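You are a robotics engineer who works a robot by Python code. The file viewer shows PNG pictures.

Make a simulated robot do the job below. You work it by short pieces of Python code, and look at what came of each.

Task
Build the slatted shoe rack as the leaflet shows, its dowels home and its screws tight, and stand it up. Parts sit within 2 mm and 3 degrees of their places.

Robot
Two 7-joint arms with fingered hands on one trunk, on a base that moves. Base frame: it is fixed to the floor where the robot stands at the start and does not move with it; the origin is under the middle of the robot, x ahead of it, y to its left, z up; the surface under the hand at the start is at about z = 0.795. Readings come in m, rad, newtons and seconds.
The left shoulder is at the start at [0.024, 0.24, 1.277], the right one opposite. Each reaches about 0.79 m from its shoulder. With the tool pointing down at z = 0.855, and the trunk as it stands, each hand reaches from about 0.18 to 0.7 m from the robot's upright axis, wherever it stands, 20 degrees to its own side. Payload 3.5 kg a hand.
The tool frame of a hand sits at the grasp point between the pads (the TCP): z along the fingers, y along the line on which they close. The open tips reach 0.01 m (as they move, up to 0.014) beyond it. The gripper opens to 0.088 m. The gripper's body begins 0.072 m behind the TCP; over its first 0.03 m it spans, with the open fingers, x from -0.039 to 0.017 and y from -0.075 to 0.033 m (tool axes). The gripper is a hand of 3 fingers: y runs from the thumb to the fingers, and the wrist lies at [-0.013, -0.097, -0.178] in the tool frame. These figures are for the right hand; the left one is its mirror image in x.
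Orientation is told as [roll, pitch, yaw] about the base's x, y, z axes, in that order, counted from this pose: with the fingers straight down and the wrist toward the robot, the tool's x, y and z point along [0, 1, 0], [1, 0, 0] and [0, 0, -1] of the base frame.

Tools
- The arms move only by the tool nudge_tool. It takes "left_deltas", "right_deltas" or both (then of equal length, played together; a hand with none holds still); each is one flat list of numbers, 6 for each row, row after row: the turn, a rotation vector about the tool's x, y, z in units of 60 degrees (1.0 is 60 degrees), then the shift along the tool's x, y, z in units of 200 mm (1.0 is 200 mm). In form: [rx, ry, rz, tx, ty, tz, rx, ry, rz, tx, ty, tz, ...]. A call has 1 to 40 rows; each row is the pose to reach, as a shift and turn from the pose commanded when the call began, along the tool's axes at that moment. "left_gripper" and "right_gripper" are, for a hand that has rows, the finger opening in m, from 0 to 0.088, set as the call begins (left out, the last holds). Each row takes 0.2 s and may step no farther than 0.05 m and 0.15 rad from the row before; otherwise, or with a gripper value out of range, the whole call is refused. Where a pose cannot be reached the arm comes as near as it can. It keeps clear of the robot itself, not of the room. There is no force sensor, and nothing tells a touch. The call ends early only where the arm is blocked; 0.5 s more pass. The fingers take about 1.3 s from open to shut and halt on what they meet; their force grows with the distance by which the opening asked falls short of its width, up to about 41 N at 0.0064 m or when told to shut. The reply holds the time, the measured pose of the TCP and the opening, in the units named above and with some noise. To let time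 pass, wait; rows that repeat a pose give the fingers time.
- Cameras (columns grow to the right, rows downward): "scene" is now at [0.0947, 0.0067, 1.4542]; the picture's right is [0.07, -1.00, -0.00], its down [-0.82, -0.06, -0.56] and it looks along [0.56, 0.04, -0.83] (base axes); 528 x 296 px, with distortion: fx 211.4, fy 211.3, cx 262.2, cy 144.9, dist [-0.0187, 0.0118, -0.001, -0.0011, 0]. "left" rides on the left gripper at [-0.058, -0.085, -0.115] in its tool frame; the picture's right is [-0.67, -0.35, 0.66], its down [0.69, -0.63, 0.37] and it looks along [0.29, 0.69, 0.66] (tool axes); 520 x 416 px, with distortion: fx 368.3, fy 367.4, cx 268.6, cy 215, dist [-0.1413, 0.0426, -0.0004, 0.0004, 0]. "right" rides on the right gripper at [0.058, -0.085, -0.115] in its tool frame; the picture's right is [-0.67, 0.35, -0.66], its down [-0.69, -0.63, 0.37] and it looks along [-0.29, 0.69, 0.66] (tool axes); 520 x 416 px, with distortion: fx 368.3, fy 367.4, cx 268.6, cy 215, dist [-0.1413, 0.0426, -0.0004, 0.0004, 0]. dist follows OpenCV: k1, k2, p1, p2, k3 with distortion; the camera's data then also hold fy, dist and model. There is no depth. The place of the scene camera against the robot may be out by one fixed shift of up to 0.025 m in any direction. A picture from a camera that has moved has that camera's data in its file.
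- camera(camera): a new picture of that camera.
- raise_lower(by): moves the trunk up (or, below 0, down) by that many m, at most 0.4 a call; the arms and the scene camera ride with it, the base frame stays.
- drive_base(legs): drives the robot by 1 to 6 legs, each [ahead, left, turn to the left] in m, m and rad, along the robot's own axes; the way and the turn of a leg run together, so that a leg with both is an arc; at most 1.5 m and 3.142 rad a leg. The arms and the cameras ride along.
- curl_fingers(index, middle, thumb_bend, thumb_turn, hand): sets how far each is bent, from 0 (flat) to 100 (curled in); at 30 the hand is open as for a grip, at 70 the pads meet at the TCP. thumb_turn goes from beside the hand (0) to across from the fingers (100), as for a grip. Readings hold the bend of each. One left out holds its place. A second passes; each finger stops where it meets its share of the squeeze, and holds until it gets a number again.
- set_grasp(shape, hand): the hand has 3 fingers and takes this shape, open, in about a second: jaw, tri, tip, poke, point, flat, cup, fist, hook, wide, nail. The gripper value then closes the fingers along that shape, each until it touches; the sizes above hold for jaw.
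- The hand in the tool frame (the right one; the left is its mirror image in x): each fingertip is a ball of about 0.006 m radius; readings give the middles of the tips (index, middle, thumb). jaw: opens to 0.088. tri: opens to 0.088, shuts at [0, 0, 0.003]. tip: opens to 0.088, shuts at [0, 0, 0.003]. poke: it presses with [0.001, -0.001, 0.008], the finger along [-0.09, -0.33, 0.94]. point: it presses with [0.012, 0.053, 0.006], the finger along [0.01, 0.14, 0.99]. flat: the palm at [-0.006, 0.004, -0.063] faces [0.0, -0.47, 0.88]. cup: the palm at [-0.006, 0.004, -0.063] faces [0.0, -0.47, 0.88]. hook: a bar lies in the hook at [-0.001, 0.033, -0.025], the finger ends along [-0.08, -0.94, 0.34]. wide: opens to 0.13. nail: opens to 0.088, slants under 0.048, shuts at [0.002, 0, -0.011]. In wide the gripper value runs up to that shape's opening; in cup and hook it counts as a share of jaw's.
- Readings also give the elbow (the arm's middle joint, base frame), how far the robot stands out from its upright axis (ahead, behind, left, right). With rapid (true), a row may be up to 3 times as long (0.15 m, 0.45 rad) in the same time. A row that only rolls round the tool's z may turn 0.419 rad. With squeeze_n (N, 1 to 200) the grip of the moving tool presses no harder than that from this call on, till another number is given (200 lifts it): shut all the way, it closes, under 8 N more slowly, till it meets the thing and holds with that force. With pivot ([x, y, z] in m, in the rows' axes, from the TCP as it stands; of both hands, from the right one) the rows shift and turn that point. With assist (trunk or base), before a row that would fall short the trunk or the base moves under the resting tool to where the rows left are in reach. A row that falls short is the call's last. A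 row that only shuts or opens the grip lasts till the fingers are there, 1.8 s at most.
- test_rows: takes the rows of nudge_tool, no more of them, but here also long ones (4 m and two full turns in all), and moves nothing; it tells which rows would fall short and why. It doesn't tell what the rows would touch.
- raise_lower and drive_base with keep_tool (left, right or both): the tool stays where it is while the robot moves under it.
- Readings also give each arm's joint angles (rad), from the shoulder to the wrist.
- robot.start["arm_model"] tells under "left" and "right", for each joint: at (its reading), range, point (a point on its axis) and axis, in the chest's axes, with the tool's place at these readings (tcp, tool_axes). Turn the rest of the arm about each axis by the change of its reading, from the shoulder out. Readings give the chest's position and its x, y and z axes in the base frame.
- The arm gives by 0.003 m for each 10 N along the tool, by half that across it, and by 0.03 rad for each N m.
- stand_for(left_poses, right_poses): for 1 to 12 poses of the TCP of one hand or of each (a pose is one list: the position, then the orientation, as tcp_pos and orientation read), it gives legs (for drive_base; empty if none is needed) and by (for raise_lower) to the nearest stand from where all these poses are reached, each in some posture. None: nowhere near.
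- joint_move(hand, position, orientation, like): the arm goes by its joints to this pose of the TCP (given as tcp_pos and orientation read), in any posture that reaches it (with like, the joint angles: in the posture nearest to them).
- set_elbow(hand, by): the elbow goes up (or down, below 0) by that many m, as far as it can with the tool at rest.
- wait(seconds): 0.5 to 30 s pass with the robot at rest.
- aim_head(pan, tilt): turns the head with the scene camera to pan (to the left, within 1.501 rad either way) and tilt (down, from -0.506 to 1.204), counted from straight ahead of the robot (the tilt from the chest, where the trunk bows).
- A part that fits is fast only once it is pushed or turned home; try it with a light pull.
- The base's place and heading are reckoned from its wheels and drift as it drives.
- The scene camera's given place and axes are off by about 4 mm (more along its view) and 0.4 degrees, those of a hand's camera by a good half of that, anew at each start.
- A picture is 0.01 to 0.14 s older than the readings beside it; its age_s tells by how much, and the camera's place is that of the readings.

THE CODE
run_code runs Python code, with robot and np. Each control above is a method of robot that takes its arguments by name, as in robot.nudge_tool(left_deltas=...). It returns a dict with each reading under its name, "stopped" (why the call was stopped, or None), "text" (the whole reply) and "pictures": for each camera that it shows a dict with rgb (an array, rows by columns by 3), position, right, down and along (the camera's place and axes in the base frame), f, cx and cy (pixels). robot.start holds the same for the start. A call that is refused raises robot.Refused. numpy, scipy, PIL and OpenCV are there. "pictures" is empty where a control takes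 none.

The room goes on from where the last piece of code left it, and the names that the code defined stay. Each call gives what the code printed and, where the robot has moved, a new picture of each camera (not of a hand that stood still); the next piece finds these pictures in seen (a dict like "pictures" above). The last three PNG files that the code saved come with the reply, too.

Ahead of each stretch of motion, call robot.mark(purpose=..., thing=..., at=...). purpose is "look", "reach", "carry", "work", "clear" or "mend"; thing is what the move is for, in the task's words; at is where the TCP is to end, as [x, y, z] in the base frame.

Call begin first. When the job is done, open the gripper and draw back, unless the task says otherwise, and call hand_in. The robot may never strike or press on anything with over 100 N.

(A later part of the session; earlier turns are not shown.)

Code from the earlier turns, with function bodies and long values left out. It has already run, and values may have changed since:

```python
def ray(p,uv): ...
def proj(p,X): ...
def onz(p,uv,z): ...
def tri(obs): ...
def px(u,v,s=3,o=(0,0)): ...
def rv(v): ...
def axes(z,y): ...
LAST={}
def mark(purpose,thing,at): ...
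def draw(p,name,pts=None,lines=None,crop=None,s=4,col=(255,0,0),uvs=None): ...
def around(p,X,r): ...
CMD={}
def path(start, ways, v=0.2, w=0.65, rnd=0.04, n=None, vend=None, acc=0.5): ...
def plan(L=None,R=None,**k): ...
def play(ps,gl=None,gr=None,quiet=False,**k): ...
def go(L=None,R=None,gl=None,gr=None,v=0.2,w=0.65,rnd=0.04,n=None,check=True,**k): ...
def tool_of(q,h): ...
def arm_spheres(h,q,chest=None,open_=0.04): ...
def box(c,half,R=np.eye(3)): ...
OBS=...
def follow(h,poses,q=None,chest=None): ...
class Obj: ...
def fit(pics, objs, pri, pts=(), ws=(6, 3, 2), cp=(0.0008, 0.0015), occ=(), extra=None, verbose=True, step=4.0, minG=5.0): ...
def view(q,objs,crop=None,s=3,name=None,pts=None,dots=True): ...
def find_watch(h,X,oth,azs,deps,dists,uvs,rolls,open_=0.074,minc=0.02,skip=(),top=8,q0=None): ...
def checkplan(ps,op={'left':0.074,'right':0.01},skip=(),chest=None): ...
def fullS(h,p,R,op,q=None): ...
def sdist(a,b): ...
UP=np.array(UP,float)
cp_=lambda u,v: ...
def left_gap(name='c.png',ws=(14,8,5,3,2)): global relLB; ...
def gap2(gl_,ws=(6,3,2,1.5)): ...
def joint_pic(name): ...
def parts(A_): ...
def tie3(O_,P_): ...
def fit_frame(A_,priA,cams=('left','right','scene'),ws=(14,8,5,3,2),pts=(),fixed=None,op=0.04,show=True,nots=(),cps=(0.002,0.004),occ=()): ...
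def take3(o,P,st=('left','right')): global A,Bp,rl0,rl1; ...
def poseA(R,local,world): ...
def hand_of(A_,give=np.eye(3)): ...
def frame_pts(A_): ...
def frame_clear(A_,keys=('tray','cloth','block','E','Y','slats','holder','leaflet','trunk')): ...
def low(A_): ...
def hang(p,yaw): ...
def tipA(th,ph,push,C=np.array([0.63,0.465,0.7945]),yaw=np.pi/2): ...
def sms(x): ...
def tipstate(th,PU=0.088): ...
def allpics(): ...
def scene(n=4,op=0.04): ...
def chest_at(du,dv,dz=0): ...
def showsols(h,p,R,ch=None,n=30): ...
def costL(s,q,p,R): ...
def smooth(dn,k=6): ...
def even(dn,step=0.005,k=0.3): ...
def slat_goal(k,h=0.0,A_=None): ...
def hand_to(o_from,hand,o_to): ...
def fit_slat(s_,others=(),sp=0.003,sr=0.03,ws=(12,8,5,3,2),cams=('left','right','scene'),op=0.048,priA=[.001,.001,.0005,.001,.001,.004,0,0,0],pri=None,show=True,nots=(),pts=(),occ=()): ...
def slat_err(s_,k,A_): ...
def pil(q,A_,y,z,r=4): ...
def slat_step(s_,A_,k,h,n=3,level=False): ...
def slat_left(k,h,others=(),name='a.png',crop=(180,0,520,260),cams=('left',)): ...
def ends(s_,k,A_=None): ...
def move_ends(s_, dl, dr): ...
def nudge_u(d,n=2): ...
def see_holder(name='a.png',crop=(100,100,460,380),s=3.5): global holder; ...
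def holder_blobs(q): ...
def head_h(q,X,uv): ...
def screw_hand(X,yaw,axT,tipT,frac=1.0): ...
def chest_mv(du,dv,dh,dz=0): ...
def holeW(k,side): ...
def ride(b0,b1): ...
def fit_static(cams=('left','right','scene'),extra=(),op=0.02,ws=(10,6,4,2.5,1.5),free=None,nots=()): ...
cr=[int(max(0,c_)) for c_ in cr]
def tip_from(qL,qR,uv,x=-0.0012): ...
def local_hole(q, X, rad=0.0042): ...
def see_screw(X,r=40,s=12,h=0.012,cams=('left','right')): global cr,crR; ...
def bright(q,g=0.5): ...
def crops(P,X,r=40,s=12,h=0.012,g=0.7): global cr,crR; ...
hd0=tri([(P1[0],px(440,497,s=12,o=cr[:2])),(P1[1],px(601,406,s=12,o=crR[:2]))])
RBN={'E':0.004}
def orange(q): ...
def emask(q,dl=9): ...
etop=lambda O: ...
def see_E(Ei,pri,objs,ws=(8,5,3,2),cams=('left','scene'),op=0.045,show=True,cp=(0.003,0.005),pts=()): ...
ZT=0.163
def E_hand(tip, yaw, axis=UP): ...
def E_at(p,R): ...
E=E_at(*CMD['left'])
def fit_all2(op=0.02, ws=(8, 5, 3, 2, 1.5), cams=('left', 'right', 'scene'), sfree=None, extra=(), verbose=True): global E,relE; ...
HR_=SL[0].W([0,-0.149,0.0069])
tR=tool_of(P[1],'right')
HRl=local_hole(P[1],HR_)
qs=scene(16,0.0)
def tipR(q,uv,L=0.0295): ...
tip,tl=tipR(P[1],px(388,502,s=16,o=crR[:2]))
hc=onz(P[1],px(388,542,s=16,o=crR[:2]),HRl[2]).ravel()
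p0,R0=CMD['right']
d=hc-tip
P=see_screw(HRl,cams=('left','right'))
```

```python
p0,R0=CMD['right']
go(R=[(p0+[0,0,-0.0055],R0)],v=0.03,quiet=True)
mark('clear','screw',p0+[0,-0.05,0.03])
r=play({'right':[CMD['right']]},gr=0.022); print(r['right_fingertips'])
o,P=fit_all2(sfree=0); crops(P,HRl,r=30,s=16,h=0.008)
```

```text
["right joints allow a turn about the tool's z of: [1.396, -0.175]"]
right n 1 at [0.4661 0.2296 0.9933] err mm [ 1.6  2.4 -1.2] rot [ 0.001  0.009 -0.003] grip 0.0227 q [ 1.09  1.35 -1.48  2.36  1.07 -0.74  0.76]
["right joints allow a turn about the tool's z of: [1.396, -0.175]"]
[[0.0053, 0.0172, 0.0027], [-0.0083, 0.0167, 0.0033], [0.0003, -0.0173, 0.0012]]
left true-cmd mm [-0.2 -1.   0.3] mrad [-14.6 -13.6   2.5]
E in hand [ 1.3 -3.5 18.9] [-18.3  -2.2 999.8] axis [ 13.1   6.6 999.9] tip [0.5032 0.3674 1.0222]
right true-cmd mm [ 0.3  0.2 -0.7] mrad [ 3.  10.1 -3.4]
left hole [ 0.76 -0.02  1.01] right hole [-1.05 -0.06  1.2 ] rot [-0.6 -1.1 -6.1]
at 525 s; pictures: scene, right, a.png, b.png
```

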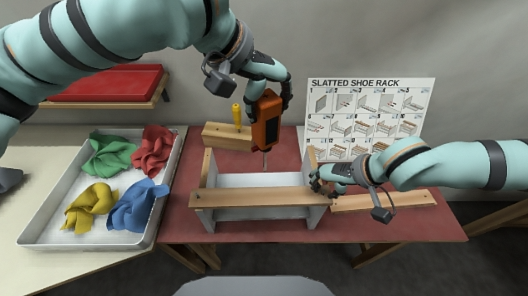

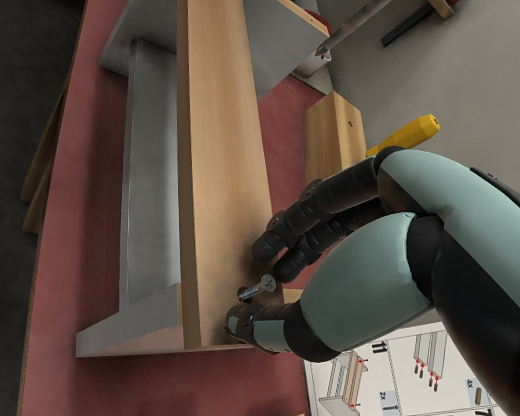

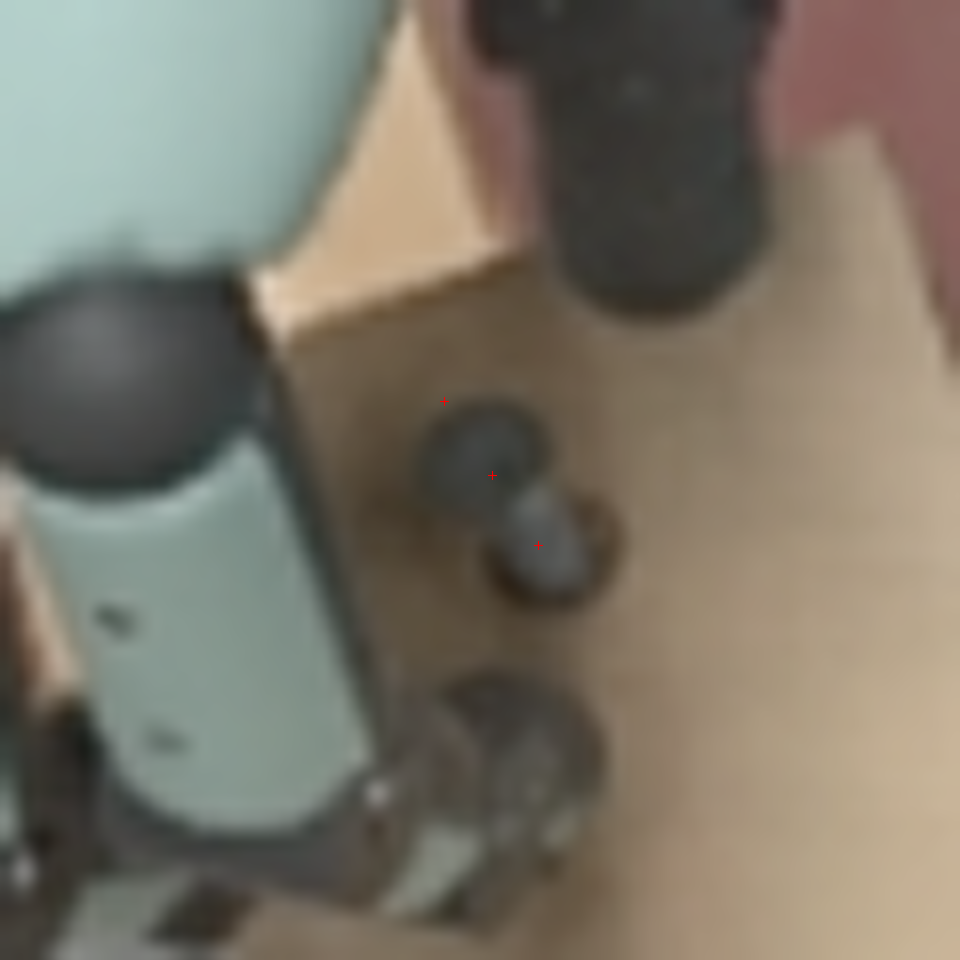

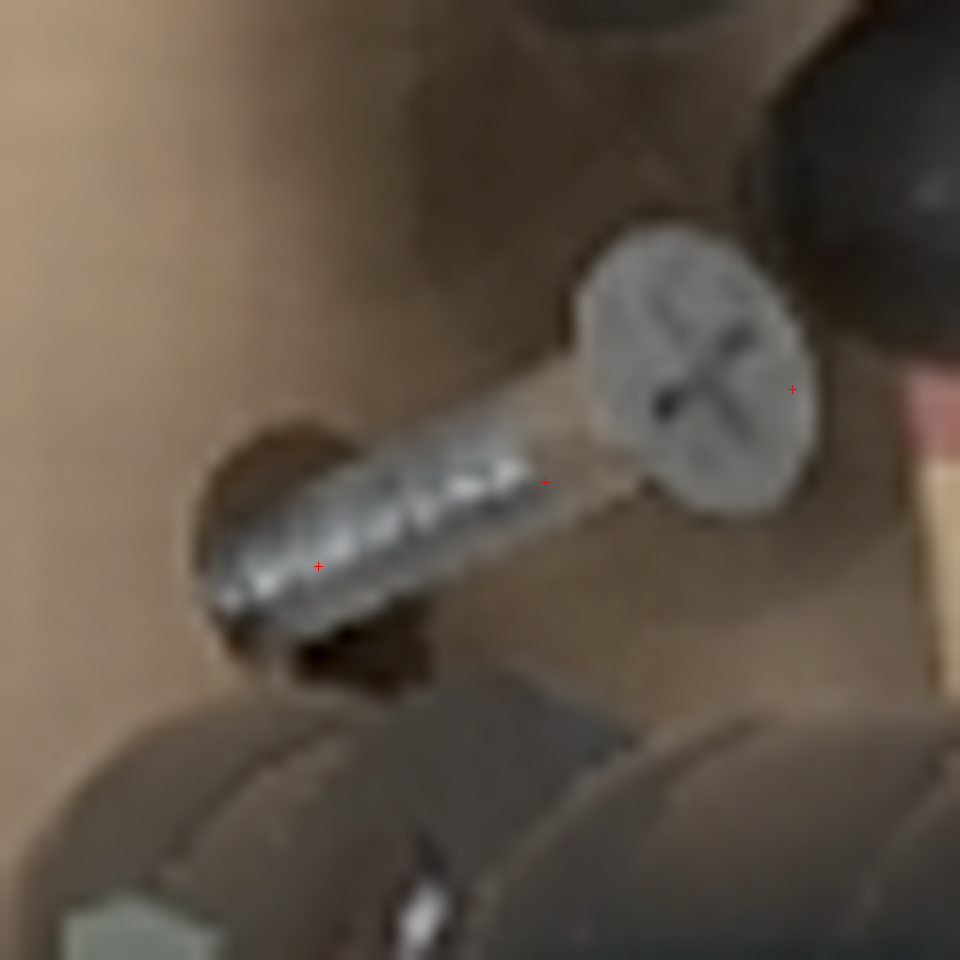

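```python
hd1=tri([(P[0],px(482,460,s=16,o=cr[:2])),(P[1],px(697,372,s=16,o=crR[:2]))]); print(hd1,(hd1[0]-holeW(0,'R'))*1e3)
HD={(0,'L'):hd0[0],(0,'R'):hd1[0]}
OBS['scr2']=box(hd1[0]-[0,0,0.008],[0.005,0.005,0.009]); OBS.pop('E',None)
yawD=-60; wl=E_hand(hd1[0]+[0,0,0.008],yawD); ql,e=follow('left',path(CMD['left'],[wl],n=8)); ql=ql[-1]; print(wl[0],ql.round(2))
def drv_spheres(p,R):
    k=E_at(p,R); return np.array([np.r_[k.W([0,0,z]),r_] for z,r_ in [(0.04,.028),(0.01,.028),(-0.02,.028),(-0.04,.028),(-0.065,.035)]+[(z,.004) for z in np.arange(-0.08,-0.165,-0.008)]])
oth=[np.r_[arm_spheres('left',ql,open_=0.04),drv_spheres(*wl)],np.r_[arm_spheres('left',ql,open_=0.04),drv_spheres(*wl)]-[0,0,0.026,0]]
res=find_watch('right',hd1[0],oth,azs=(45,60,75,90),deps=(25,33,40),dists=(0.2,0.23),uvs=((150,200),(200,130),(130,280),(230,90)),rolls=(-15,0,15),open_=0.022,minc=0.025,top=10)
```

```text
(array([0.4663, 0.2276, 0.9956]), [0.0005, 0.0005]) [-1.1185  2.2547 16.7592]
[0.4666 0.2238 1.1855] [ 1.58  0.27 -1.03  1.8   1.63 -1.63  1.27]
(60, 40, 0.2, (230, 90), 0) [0.4813 0.1274 1.0037] [-0.05 -0.08 -1.  ] [ 1.25  1.58 -1.66  2.21  1.67 -0.59 -0.03] (0.034, 'other')
(60, 40, 0.2, (230, 90), 15) [0.4647 0.126  0.9924] [-0.22  0.04 -0.97] [ 1.22  1.58 -1.68  2.16  1.89 -0.57 -0.04] (0.047, 'other')
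(60, 40, 0.23, (230, 90), 0) [0.4698 0.1075 1.023 ] [-0.05 -0.08 -1.  ] [ 1.27  1.69 -1.65  2.25  1.81 -0.62 -0.16] (0.046, 'other')
(60, 40, 0.23, (230, 90), 15) [0.4532 0.1061 1.0117] [-0.22  0.04 -0.97] [ 1.22  1.69 -1.66  2.2   2.02 -0.62 -0.16] (0.057, 'other')
(60, 33, 0.2, (230, 90), 0) [0.4811 0.127  0.994 ] [ 0.01  0.02 -1.  ] [ 1.2   1.61 -1.7   2.2   1.74 -0.38 -0.27] (0.04, 'other')
(60, 40, 0.2, (200, 130), 15) [0.4753 0.1387 1.0029] [-0.14  0.14 -0.98] [ 1.18  1.6  -1.65  2.17  1.99 -0.44 -0.23] (0.037, 'other')
(60, 25, 0.2, (230, 90), -15) [0.4935 0.1297 0.9991] [ 0.27  0.05 -0.96] [ 1.29  1.63 -1.88  2.23  1.3  -0.09 -0.27] (0.034, 'other')
(60, 40, 0.23, (200, 130), 0) [0.4762 0.1227 1.0336] [ 0.02  0.03 -1.  ] [ 1.25  1.71 -1.64  2.25  1.95 -0.48 -0.39] (0.037, 'other')
(60, 33, 0.2, (230, 90), 15) [0.4652 0.1269 0.9816] [-0.16  0.14 -0.98] [ 1.13  1.6  -1.68  2.14  2.07 -0.41 -0.38] (0.052, 's0')
(60, 40, 0.23, (200, 130), 15) [0.4638 0.1188 1.0222] [-0.14  0.14 -0.98] [ 1.18  1.71 -1.62  2.2   2.14 -0.49 -0.36] (0.048, 'other')
at 525 s; pictures: none, as the robot has not moved
```

```python
WR_=res[5]; p0,R0=CMD['right']
ps=plan(L=[(wl[0]+[0.005,0.03,0.015],wl[1]),wl],R=[(p0+[0,0,0.035],R0),(WR_[2]+[0,0.01,0.022],WR_[3]),(WR_[2],WR_[3])],v=0.1,rnd=0.03)
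checkplan(ps,op={'left':0.04,'right':0.022})
Q,_=follow('right',ps['right']); print([int(sdist(drv_spheres(*a),fullS('right',b[0],b[1],0.022,q))*1e3) for a,b,q in zip(ps['left'],ps['right'],Q)])
```

```text
left ik err 0.0002 max dq [0.03 0.05 0.02 0.04 0.03 0.01 0.03] end [ 1.58  0.27 -1.04  1.8   1.64 -1.63  1.27] [(54, 'tr'), (52, 'tr'), (49, 'tr'), (46, 'tr'), (43, 'tr'), (40, 'tr'), (37, 'tr'), (34, 'tr'), (31, 'tr'), (29, 'tr'), (29, 'tr')]
right ik err 0.0002 max dq [0.04 0.05 0.03 0.05 0.2  0.08 0.21] end [ 1.11  1.6  -1.57  2.17  1.97 -0.46 -0.21] [(4, 'sc'), (6, 'sc'), (15, 'sc'), (21, 'sc'), (22, 'sc'), (29, 'sc'), (41, 'sc'), (49, 's0'), (49, 's0'), (48, 's0'), (48, 's0')]
every row is in reach
[83, 70, 50, 38, 37, 39, 41, 43, 41, 38, 37]
at 525 s; pictures: scene
```

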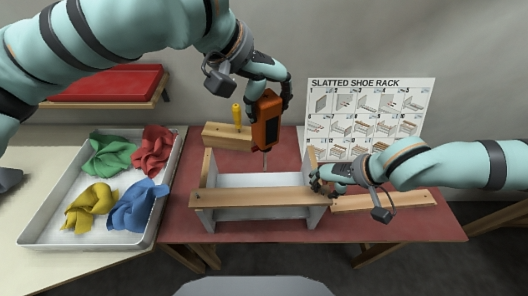

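```python
mark('reach','right screw of the front slat, with the screwdriver',wl[0]-[0,0,0.008])
r=play(ps)
o,P=fit_all2(sfree=0); X=HD[(0,'R')]
crops(P,X,r=45,s=11,h=0.006); view(P[1],o,s=2,name='c.png')
```

```text
left n 11 at [0.4695 0.2257 1.1845] err mm [ 2.9  2.  -1. ] rot [-0.013 -0.006  0.003] grip 0.0319 q [ 1.58  0.28 -1.04  1.81  1.62 -1.61  1.26]
right n 11 at [0.477  0.1405 1.0029] err mm [1.8 1.8 0. ] rot [-0.001  0.011 -0.   ] grip 0.0227 q [ 1.13  1.6  -1.57  2.17  1.96 -0.48 -0.17]
["left joints allow a turn about the tool's z of: [1.92, -1.222]", "right joints allow a turn about the tool's z of: [0.0, -1.745]"]
left true-cmd mm [ 2.7 -0.4 -3. ] mrad [-11.7  -8.4   2.9]
E in hand [ 0.6 -4.1 17.9] [-33.2  12.2 999.4] axis [ 10.9  17.1 999.8] tip [0.4662 0.2246 1.0017]
right true-cmd mm [ 0.1  1.  -0.8] mrad [2.  7.6 0.2]
left hole [0.74 0.56 0.58] right hole [-0.73  0.53  0.4 ] rot [ 0.7 -1.4 -4.9]
at 527 s; pictures: scene, right, left, a.png, b.png, c.png
```

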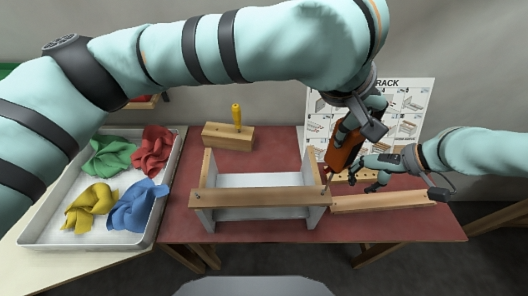

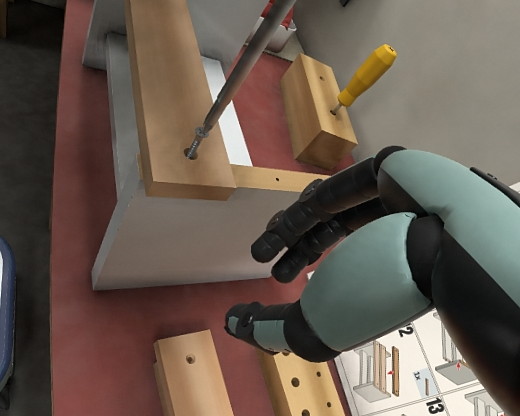

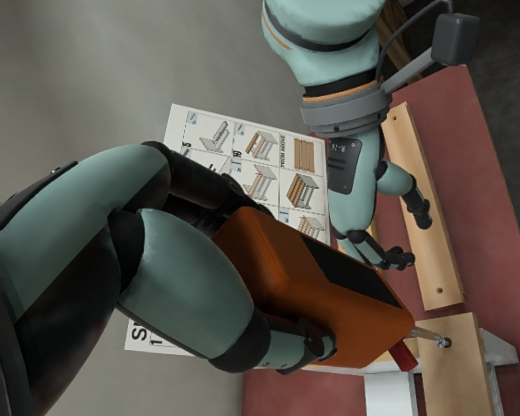

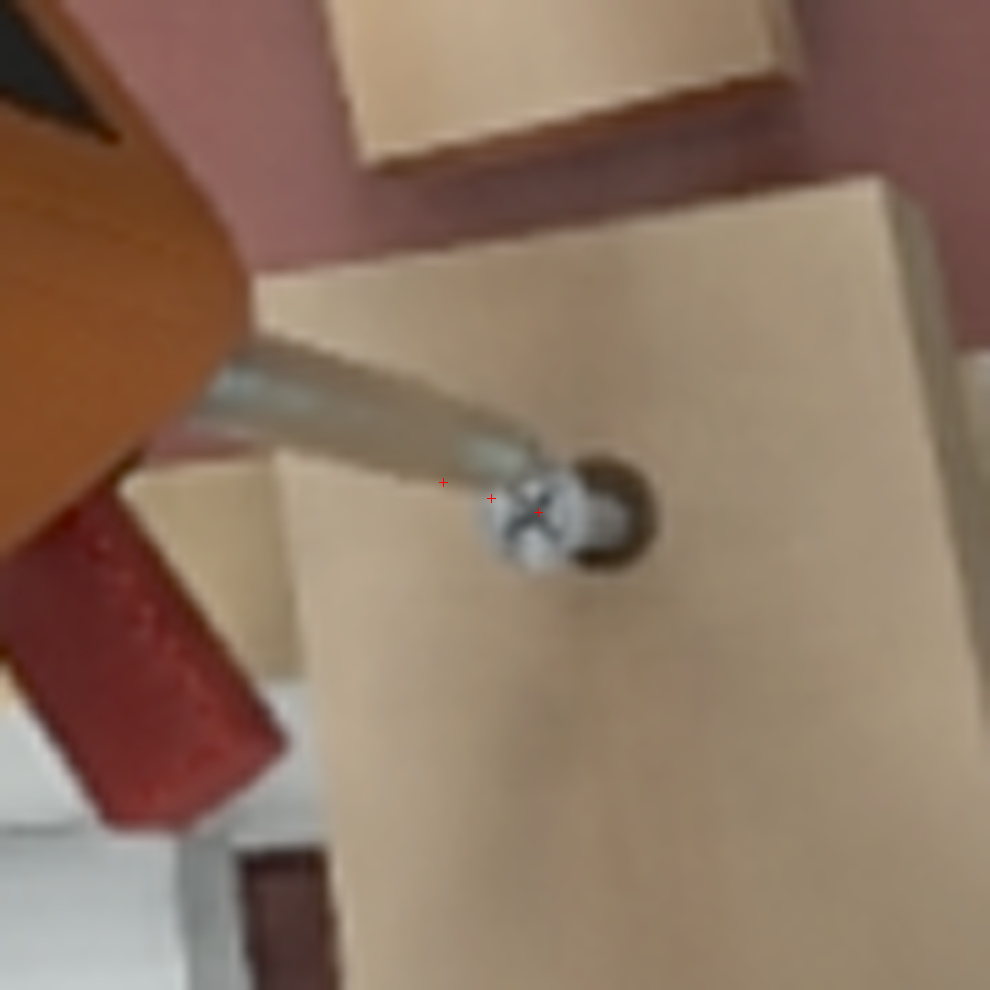

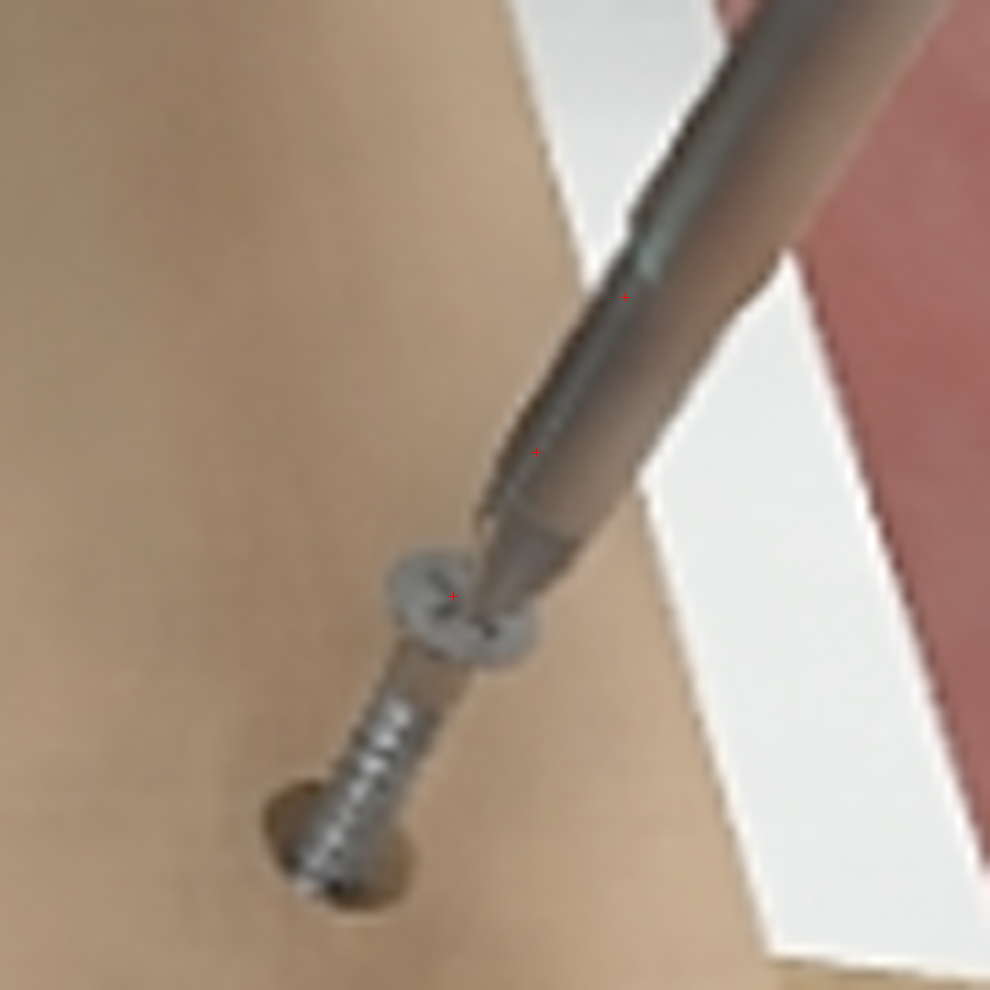

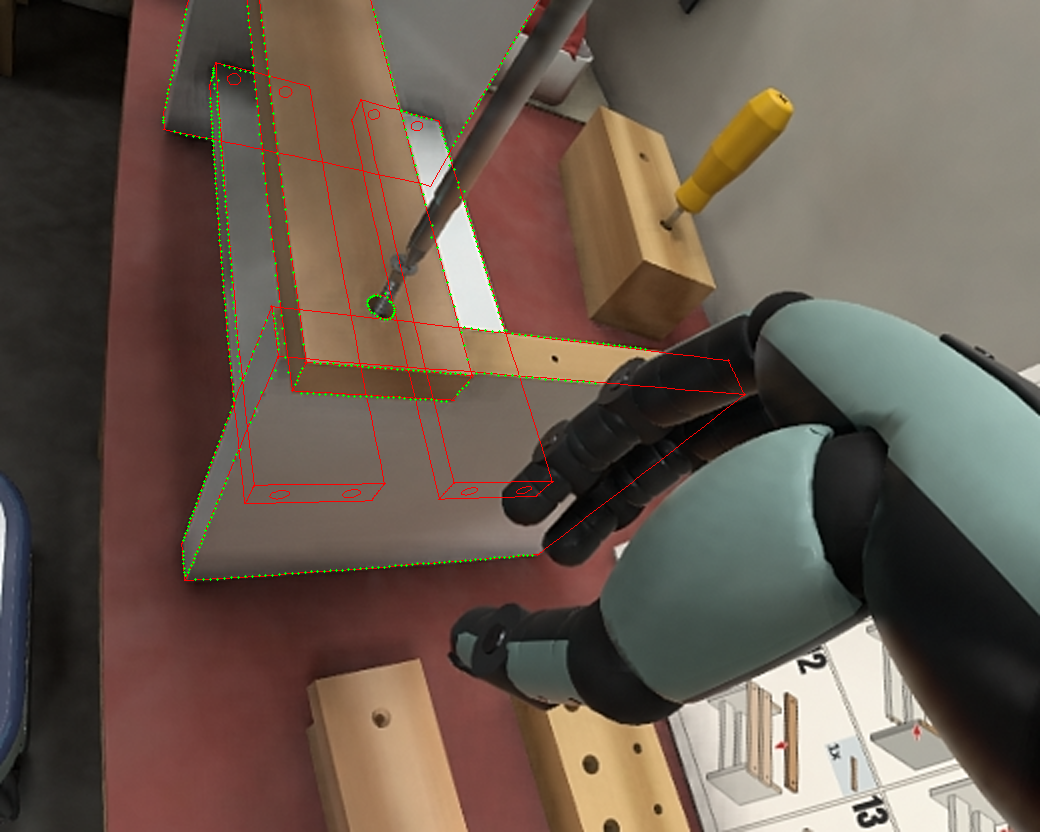

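```python
def T2(P,a,b,s=11): return tri([(P[0],px(*a,s=s,o=cr[:2])),(P[1],px(*b,s=s,o=crR[:2]))])
hd=T2(P,(535,517),(463,608)); tp=T2(P,(545,472),(472,618)); ho=T2(P,(601,513),(338,846)); print(hd,tp,ho)
print('head-pilot',(hd[0]-holeW(0,'R'))*1e3,'tip-head',(tp[0]-hd[0])*1e3,'hole',(ho[0]-holeW(0,'R'))*1e3)
def shaft_fit(P,tip,axis,ws=(6,4,2.5,1.5),d=0.006):
    R=axes(axis,[1,0,0]); k=Obj('sh',tip+axis*0.048,R,[d,0.0,0.056],kind='cyl')
    qs=[]
    for q in P:
        qq=dict(q); qq['cp']=(1e-7,1e-7); qq['not']=set(); qq.pop('mask',None); qs.append(qq)
    o_,PP=fit(qs,[k],{'sh':[.003,.003,0,.03,.03,0,.0005,0,0]},ws=ws,minG=3,step=2.5,verbose=False,occ=[E])
    return o_['sh'],PP
sh,PP=shaft_fit(P[:2],tp[0],E.R[:,2]); print(sh, sh.W([0,0,-0.048])-tp[0], ((tp[0]-E.p)@E.R*1e3).round(1))
view(PP[0],[sh],crop=cr,s=11,name='a.png'); view(PP[1],[sh],crop=(170,0,310,170),s=6,name='b.png')
```

```text
(array([0.467 , 0.2277, 0.9948]), [0.0002, 0.0002]) (array([0.4656, 0.2249, 0.997 ]), [0.0006, 0.0006]) (array([0.4667, 0.2259, 0.9787]), [0.0001, 0.0001])
head-pilot [-0.4444  2.3798 15.9703] tip-head [-1.3724 -2.8198  2.1888] hole [-0.67    0.5773 -0.1792]
sh p [0.467 0.225 1.045] z-axis [0.0229 0.017  0.9996] x-axis [ 0.0002 -0.9999  0.017 ] dim [ 6.6  0.  56. ] [ 0.0003 -0.0007  0.    ] [  -0.6   -0.2 -167.7]
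at 527 s; pictures: a.png, b.png
```

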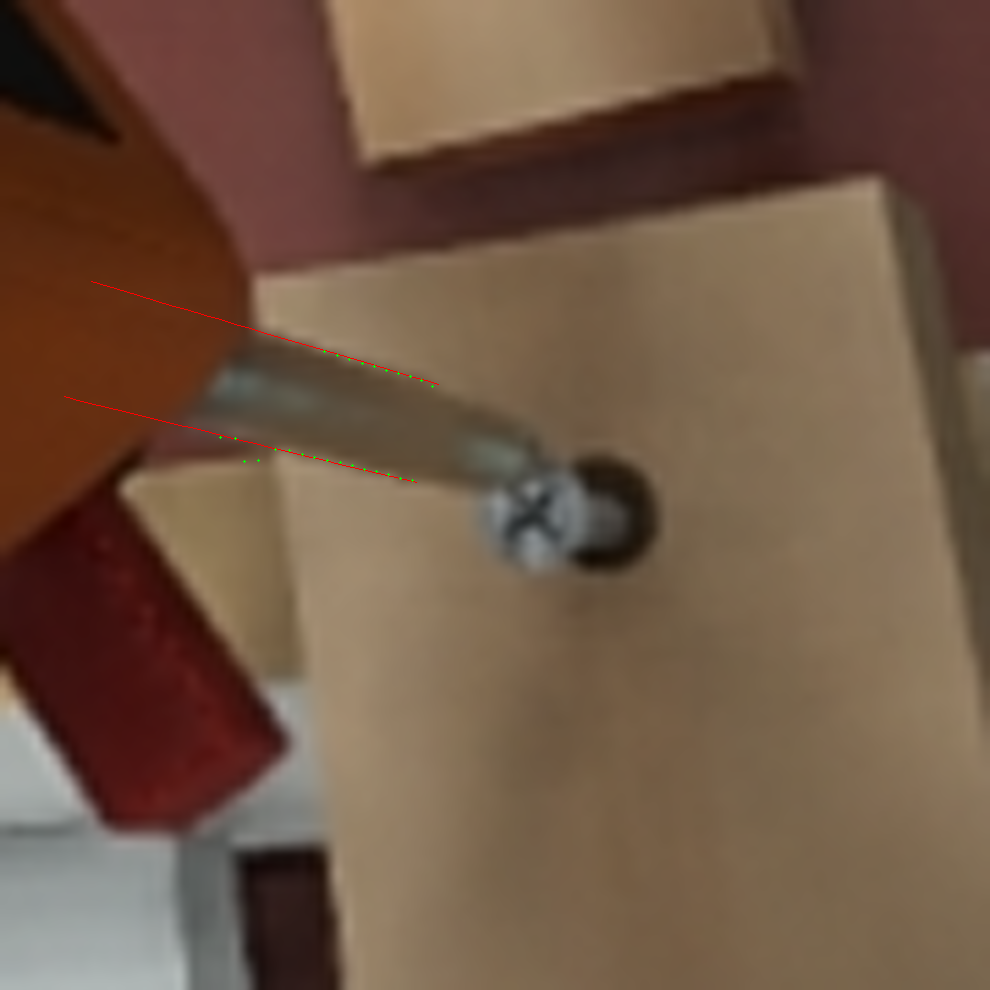

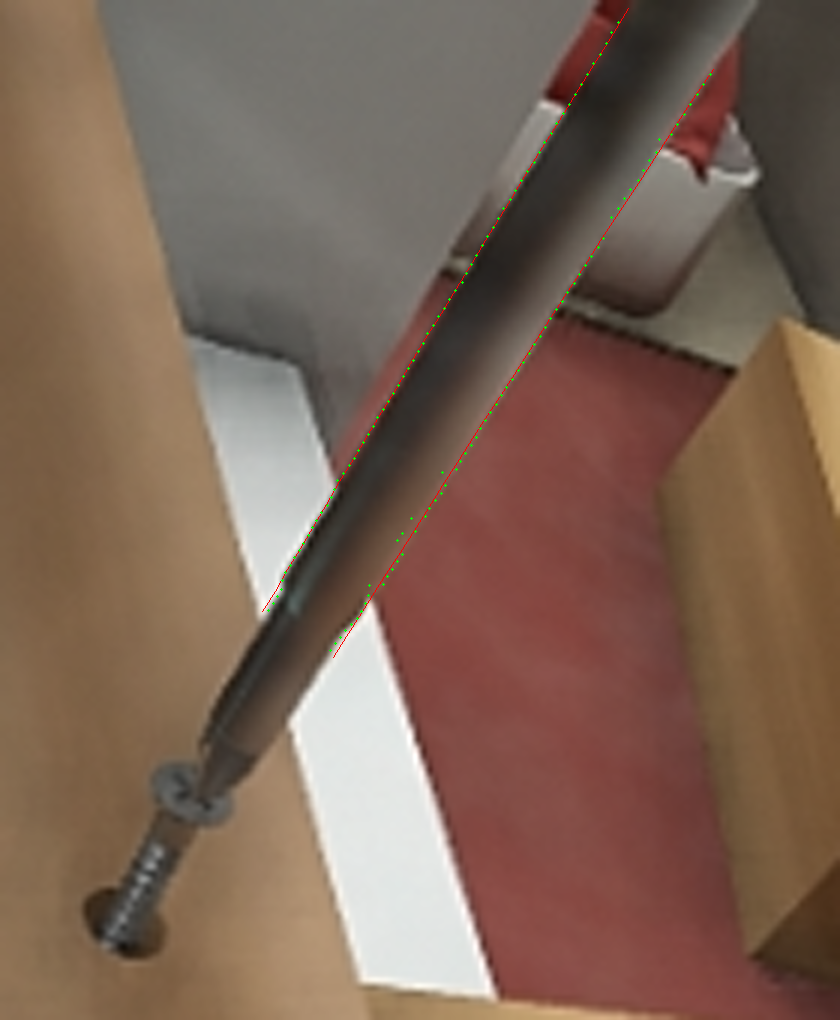

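```python
ZT=0.1677; RBN['sh']=0.0
TIP=sh.W([0,0,-0.048]); TIP[2]=0.9973; AX=sh.R[:,2]
def bit_to(target,axis=None,n=4,via=(),quiet=True):
    # move the left hand so that the bit's tip (TIP, axis AX) goes to target
    global TIP,AX
    p0,R0=CMD['left']; dR=np.eye(3)
    if axis is not None:
        w=np.cross(AX,axis); dR=rv(w)
    hp=lambda x:(np.array(x)+dR@(p0-TIP),dR@R0)
    ps={'left':path((p0,R0),[hp(x) for x in via]+[hp(target)],n=n,rnd=0.002)}
    r=play(ps,quiet=quiet); TIP=np.array(target,float); AX=dR@AX; return r
def see_bit(X,r=45,s=11,sfree=None,h=0.006):
    global TIP,AX,P,sh
    o,P=fit_all2(sfree=sfree,cams=('left','right'),ws=(6,4,2.5,1.5))
    sh,PP=shaft_fit(P[:2],TIP,AX,d=0.0066); AX=sh.R[:,2]; t=sh.p+AX*(TIP[2]-sh.p[2])/AX[2]
    print('shaft axis',(AX*1e3).round(1),'tip-expected',((t-TIP)*1e3).round(2),'tip-X',((t-X)*1e3).round(2)); TIP=t
    crops(P,X,r=r,s=s,h=h)
    for q,n_,c_ in((P[0],'a.png',cr),(P[1],'b.png',crR)): draw(bright(q,0.7),n_,crop=c_,s=s,pts=[X,TIP],lines=[[TIP+AX*0.006,TIP+AX*0.03]])
    return P
X=hd[0]
bit_to(X+[0,0,0.0012],axis=UP,n=5)
P=see_bit(X,r=30,s=16,h=0.0)
```

```text
["left joints allow a turn about the tool's z of: [1.92, -1.222]"]
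left true-cmd mm [ 1.4 -1.1 -0.6] mrad [-9.  -7.2  3.9]
E in hand [-0.2 -4.5 17.7] [-30.1  16.7 999.4] axis [-15.8  -0.3 999.9] tip [0.4683 0.227  0.9954]
right true-cmd mm [ 0.2 -0.1  0. ] mrad [1.8 7.2 0.7]
shaft axis [   4.9   -8.4 1000. ] tip-expected [-0.81 -0.59  0.  ] tip-X [-0.81 -0.59  1.2 ]
at 529 s; pictures: scene, a.png, b.png
```

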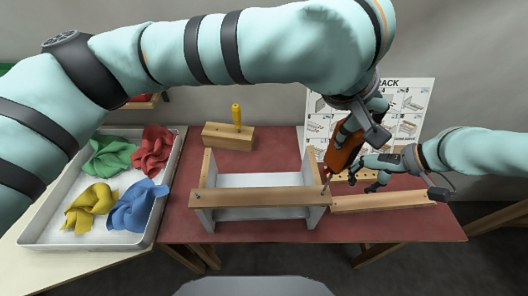

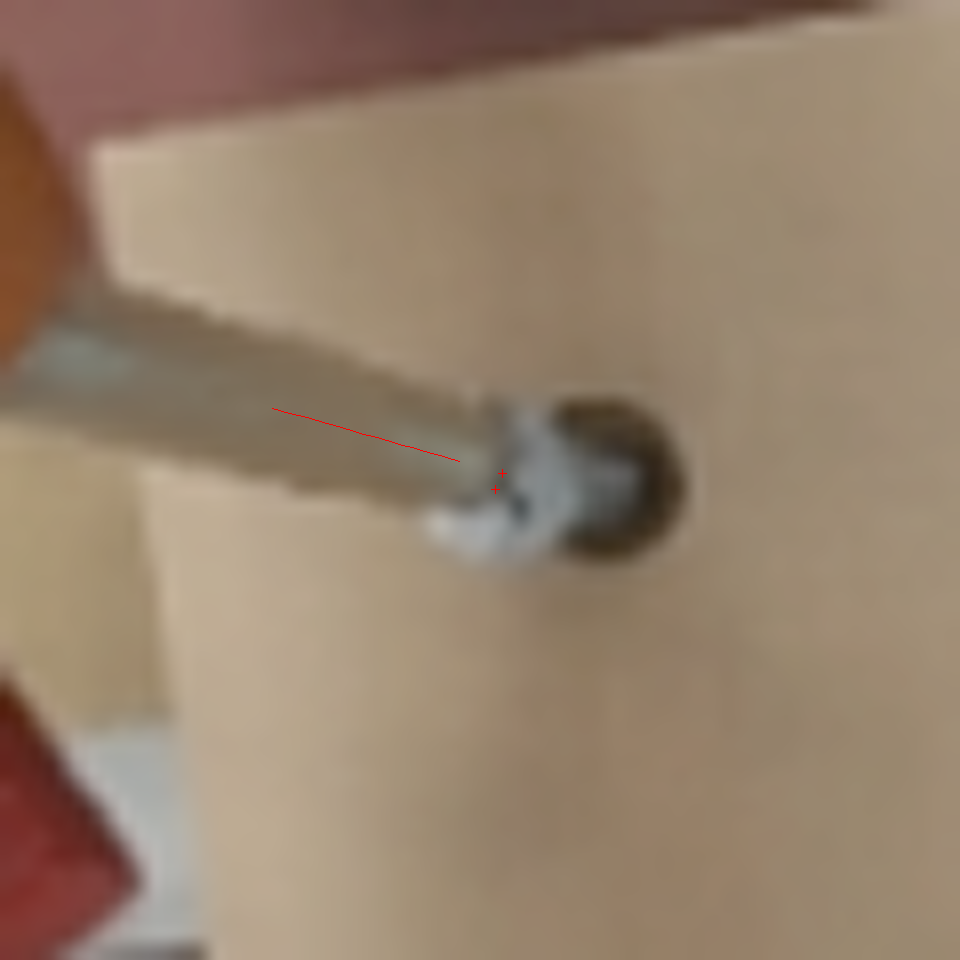

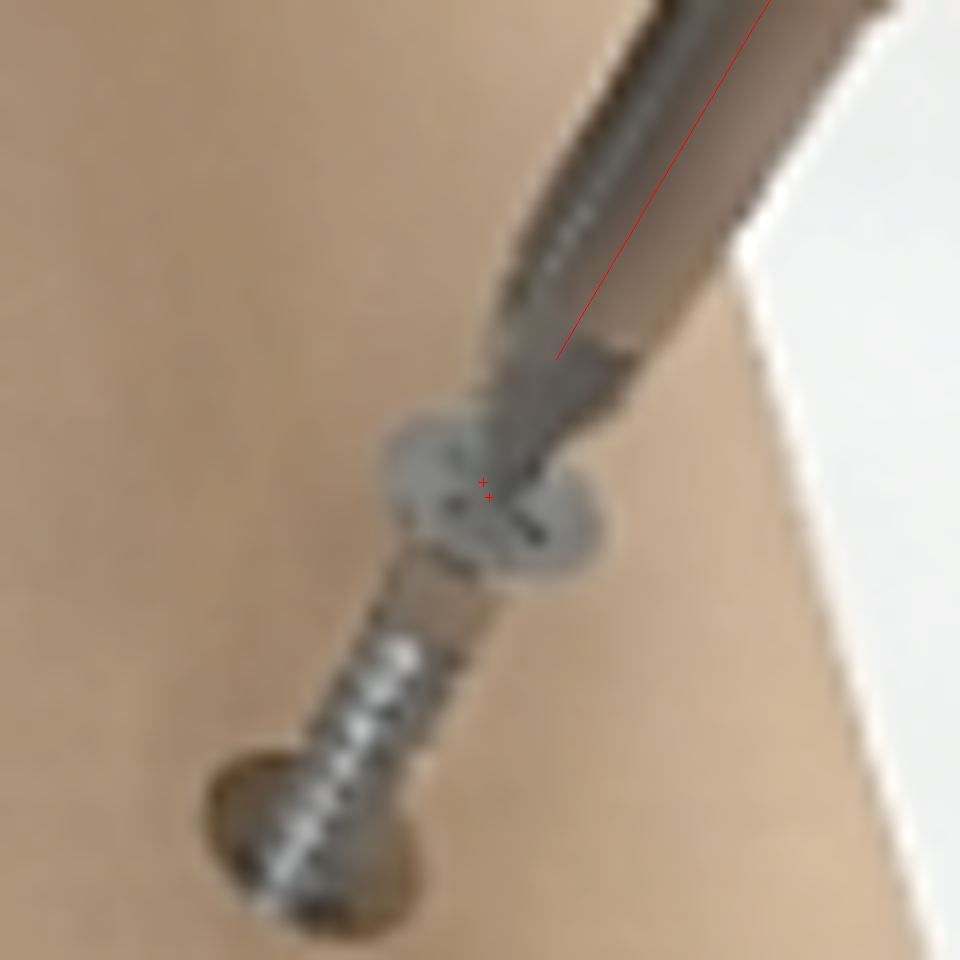

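```python
mark('work','right screw of the front slat',CMD['left'][0]-[0,0,0.02])
bit_to(X+[-0.0002,0,-0.0025],n=4,via=[X+[-0.0002,0,0.0005]],quiet=False)
P=see_bit(X,r=30,s=16,h=-0.003); print(LAST['left_fingertips'])
```

```text
left n 4 at [0.4682 0.2269 1.1807] err mm [0.  3.8 3.8] rot [-0.011 -0.005  0.001] grip 0.0321 q [ 1.59  0.28 -1.05  1.82  1.61 -1.62  1.28]
["left joints allow a turn about the tool's z of: [1.92, -1.222]"]
left true-cmd mm [-0.4  0.5  0.2] mrad [-12.   -8.2   3.8]
E in hand [ 0.2 -4.2 17.7] [-42.6   9.9 999. ] axis [  -2.4    3.  1000. ] tip [0.4668 0.2274 0.9918]
right true-cmd mm [-0.2  0.4  0.1] mrad [ 0.4  6.6 -0. ]
shaft axis [   3.5   -5.2 1000. ] tip-expected [-0.12 -0.28  0.  ] tip-X [-0.32 -0.28 -2.5 ]
[[-0.0045, 0.0208, 0.0027], [0.0087, 0.0221, 0.0047], [-0.0003, -0.0278, 0.003]]
at 530 s; pictures: scene, left, a.png, b.png
```

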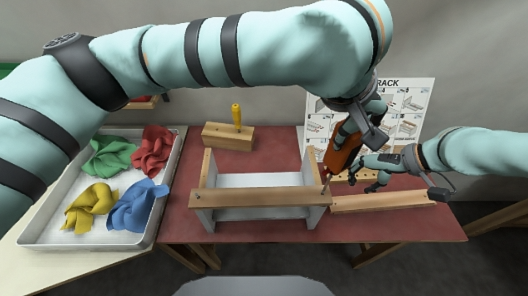

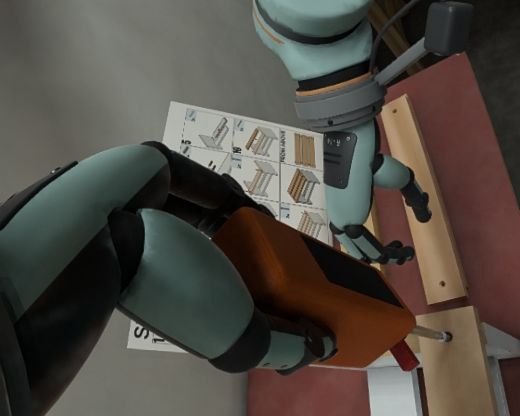

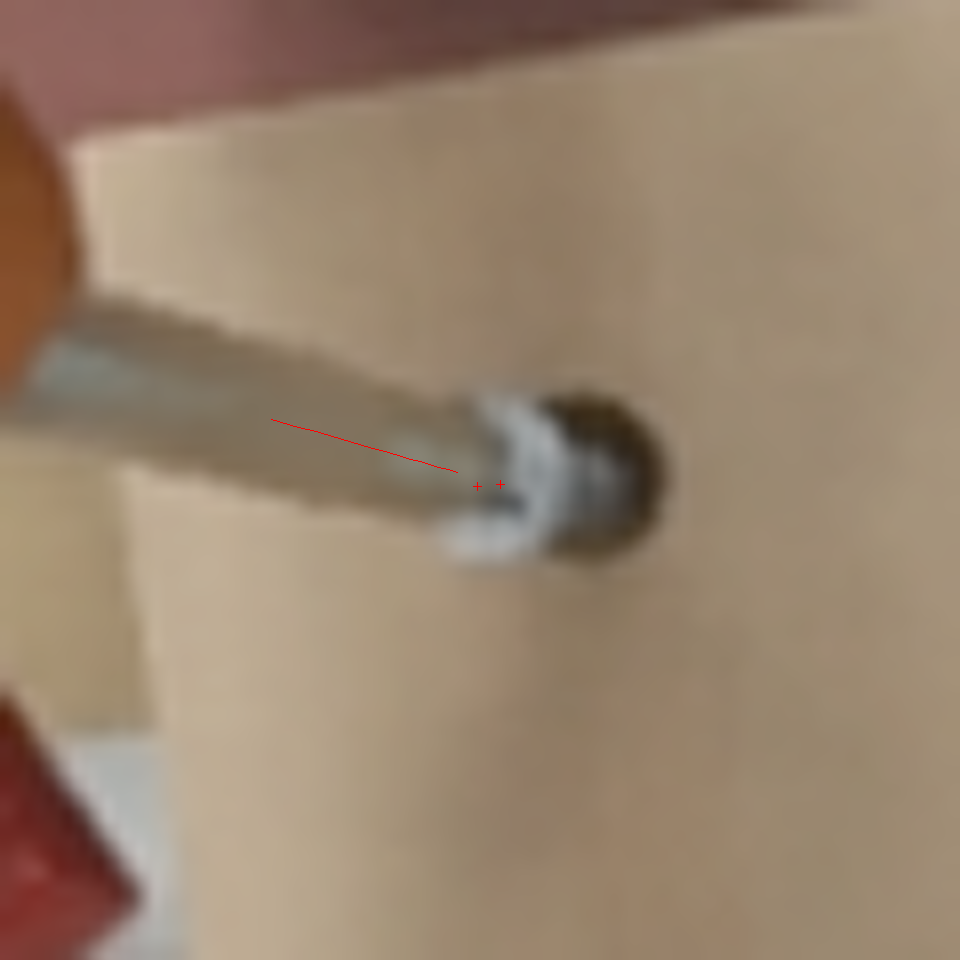

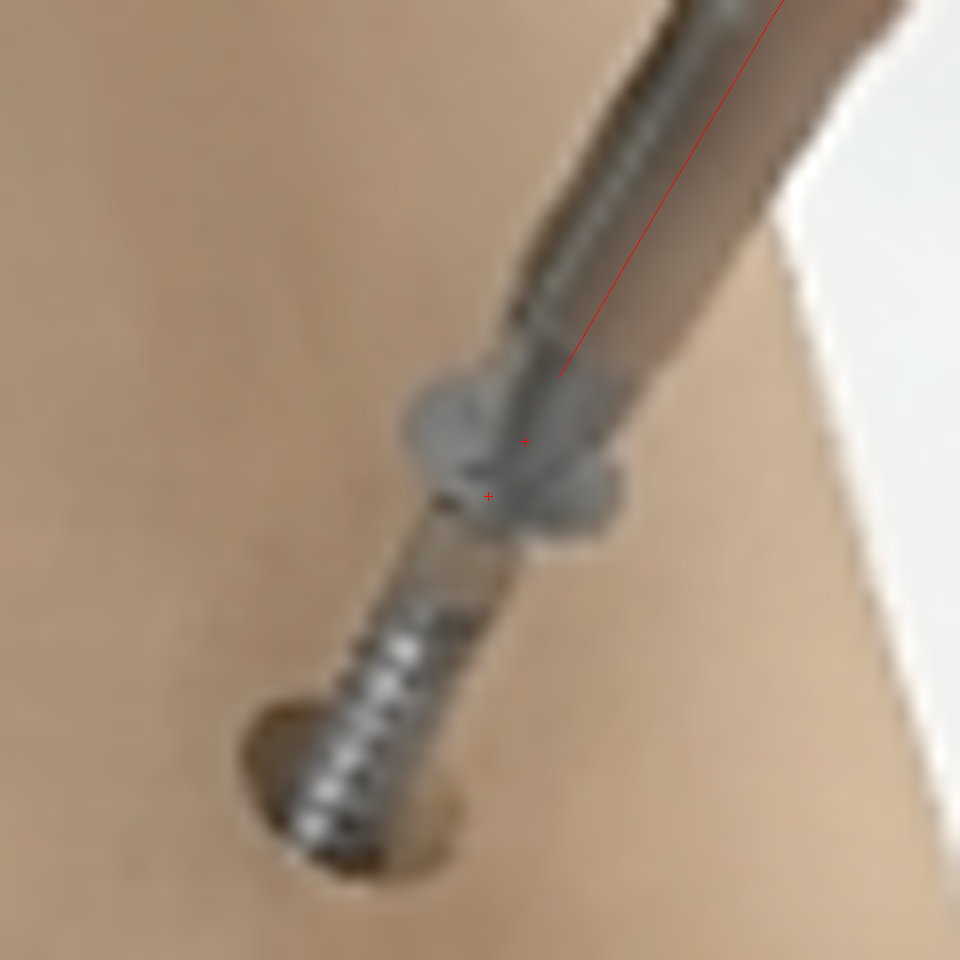

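```python
PH=holeW(0,'R'); z0=CMD['left'][0][2]
bit_to([PH[0],PH[1]+0.0003,TIP[2]-0.0045],n=5,via=[[PH[0],PH[1]+0.0003,TIP[2]-0.001]],quiet=False)
P=see_bit(X,r=30,s=16,h=-0.006); print(LAST['left_fingertips'])
```

```text
left n 5 at [0.4676 0.2251 1.1767] err mm [-0.9  3.2  4. ] rot [-0.011 -0.005  0.001] grip 0.0327 q [ 1.58  0.27 -1.04  1.82  1.61 -1.64  1.28]
["left joints allow a turn about the tool's z of: [1.92, -1.222]"]
left true-cmd mm [-2.3  0.7  1.8] mrad [-12.  -10.    2.1]
E in hand [ 0.6 -4.1 17.2] [-39.6   7.4 999.2] axis [  -5.7   -0.6 1000. ] tip [0.4662 0.227  0.9896]
right true-cmd mm [-0.6  0.4  0.1] mrad [-1.1  4.5 -1.2]
shaft axis [   1.8   -7.3 1000. ] tip-expected [-1.36  1.37  0.  ] tip-X [-0.92 -0.71 -7.  ]
[[-0.0045, 0.0208, 0.0027], [0.0092, 0.0212, 0.0036], [-0.0003, -0.0278, 0.003]]
at 531 s; pictures: scene, a.png, b.png
```

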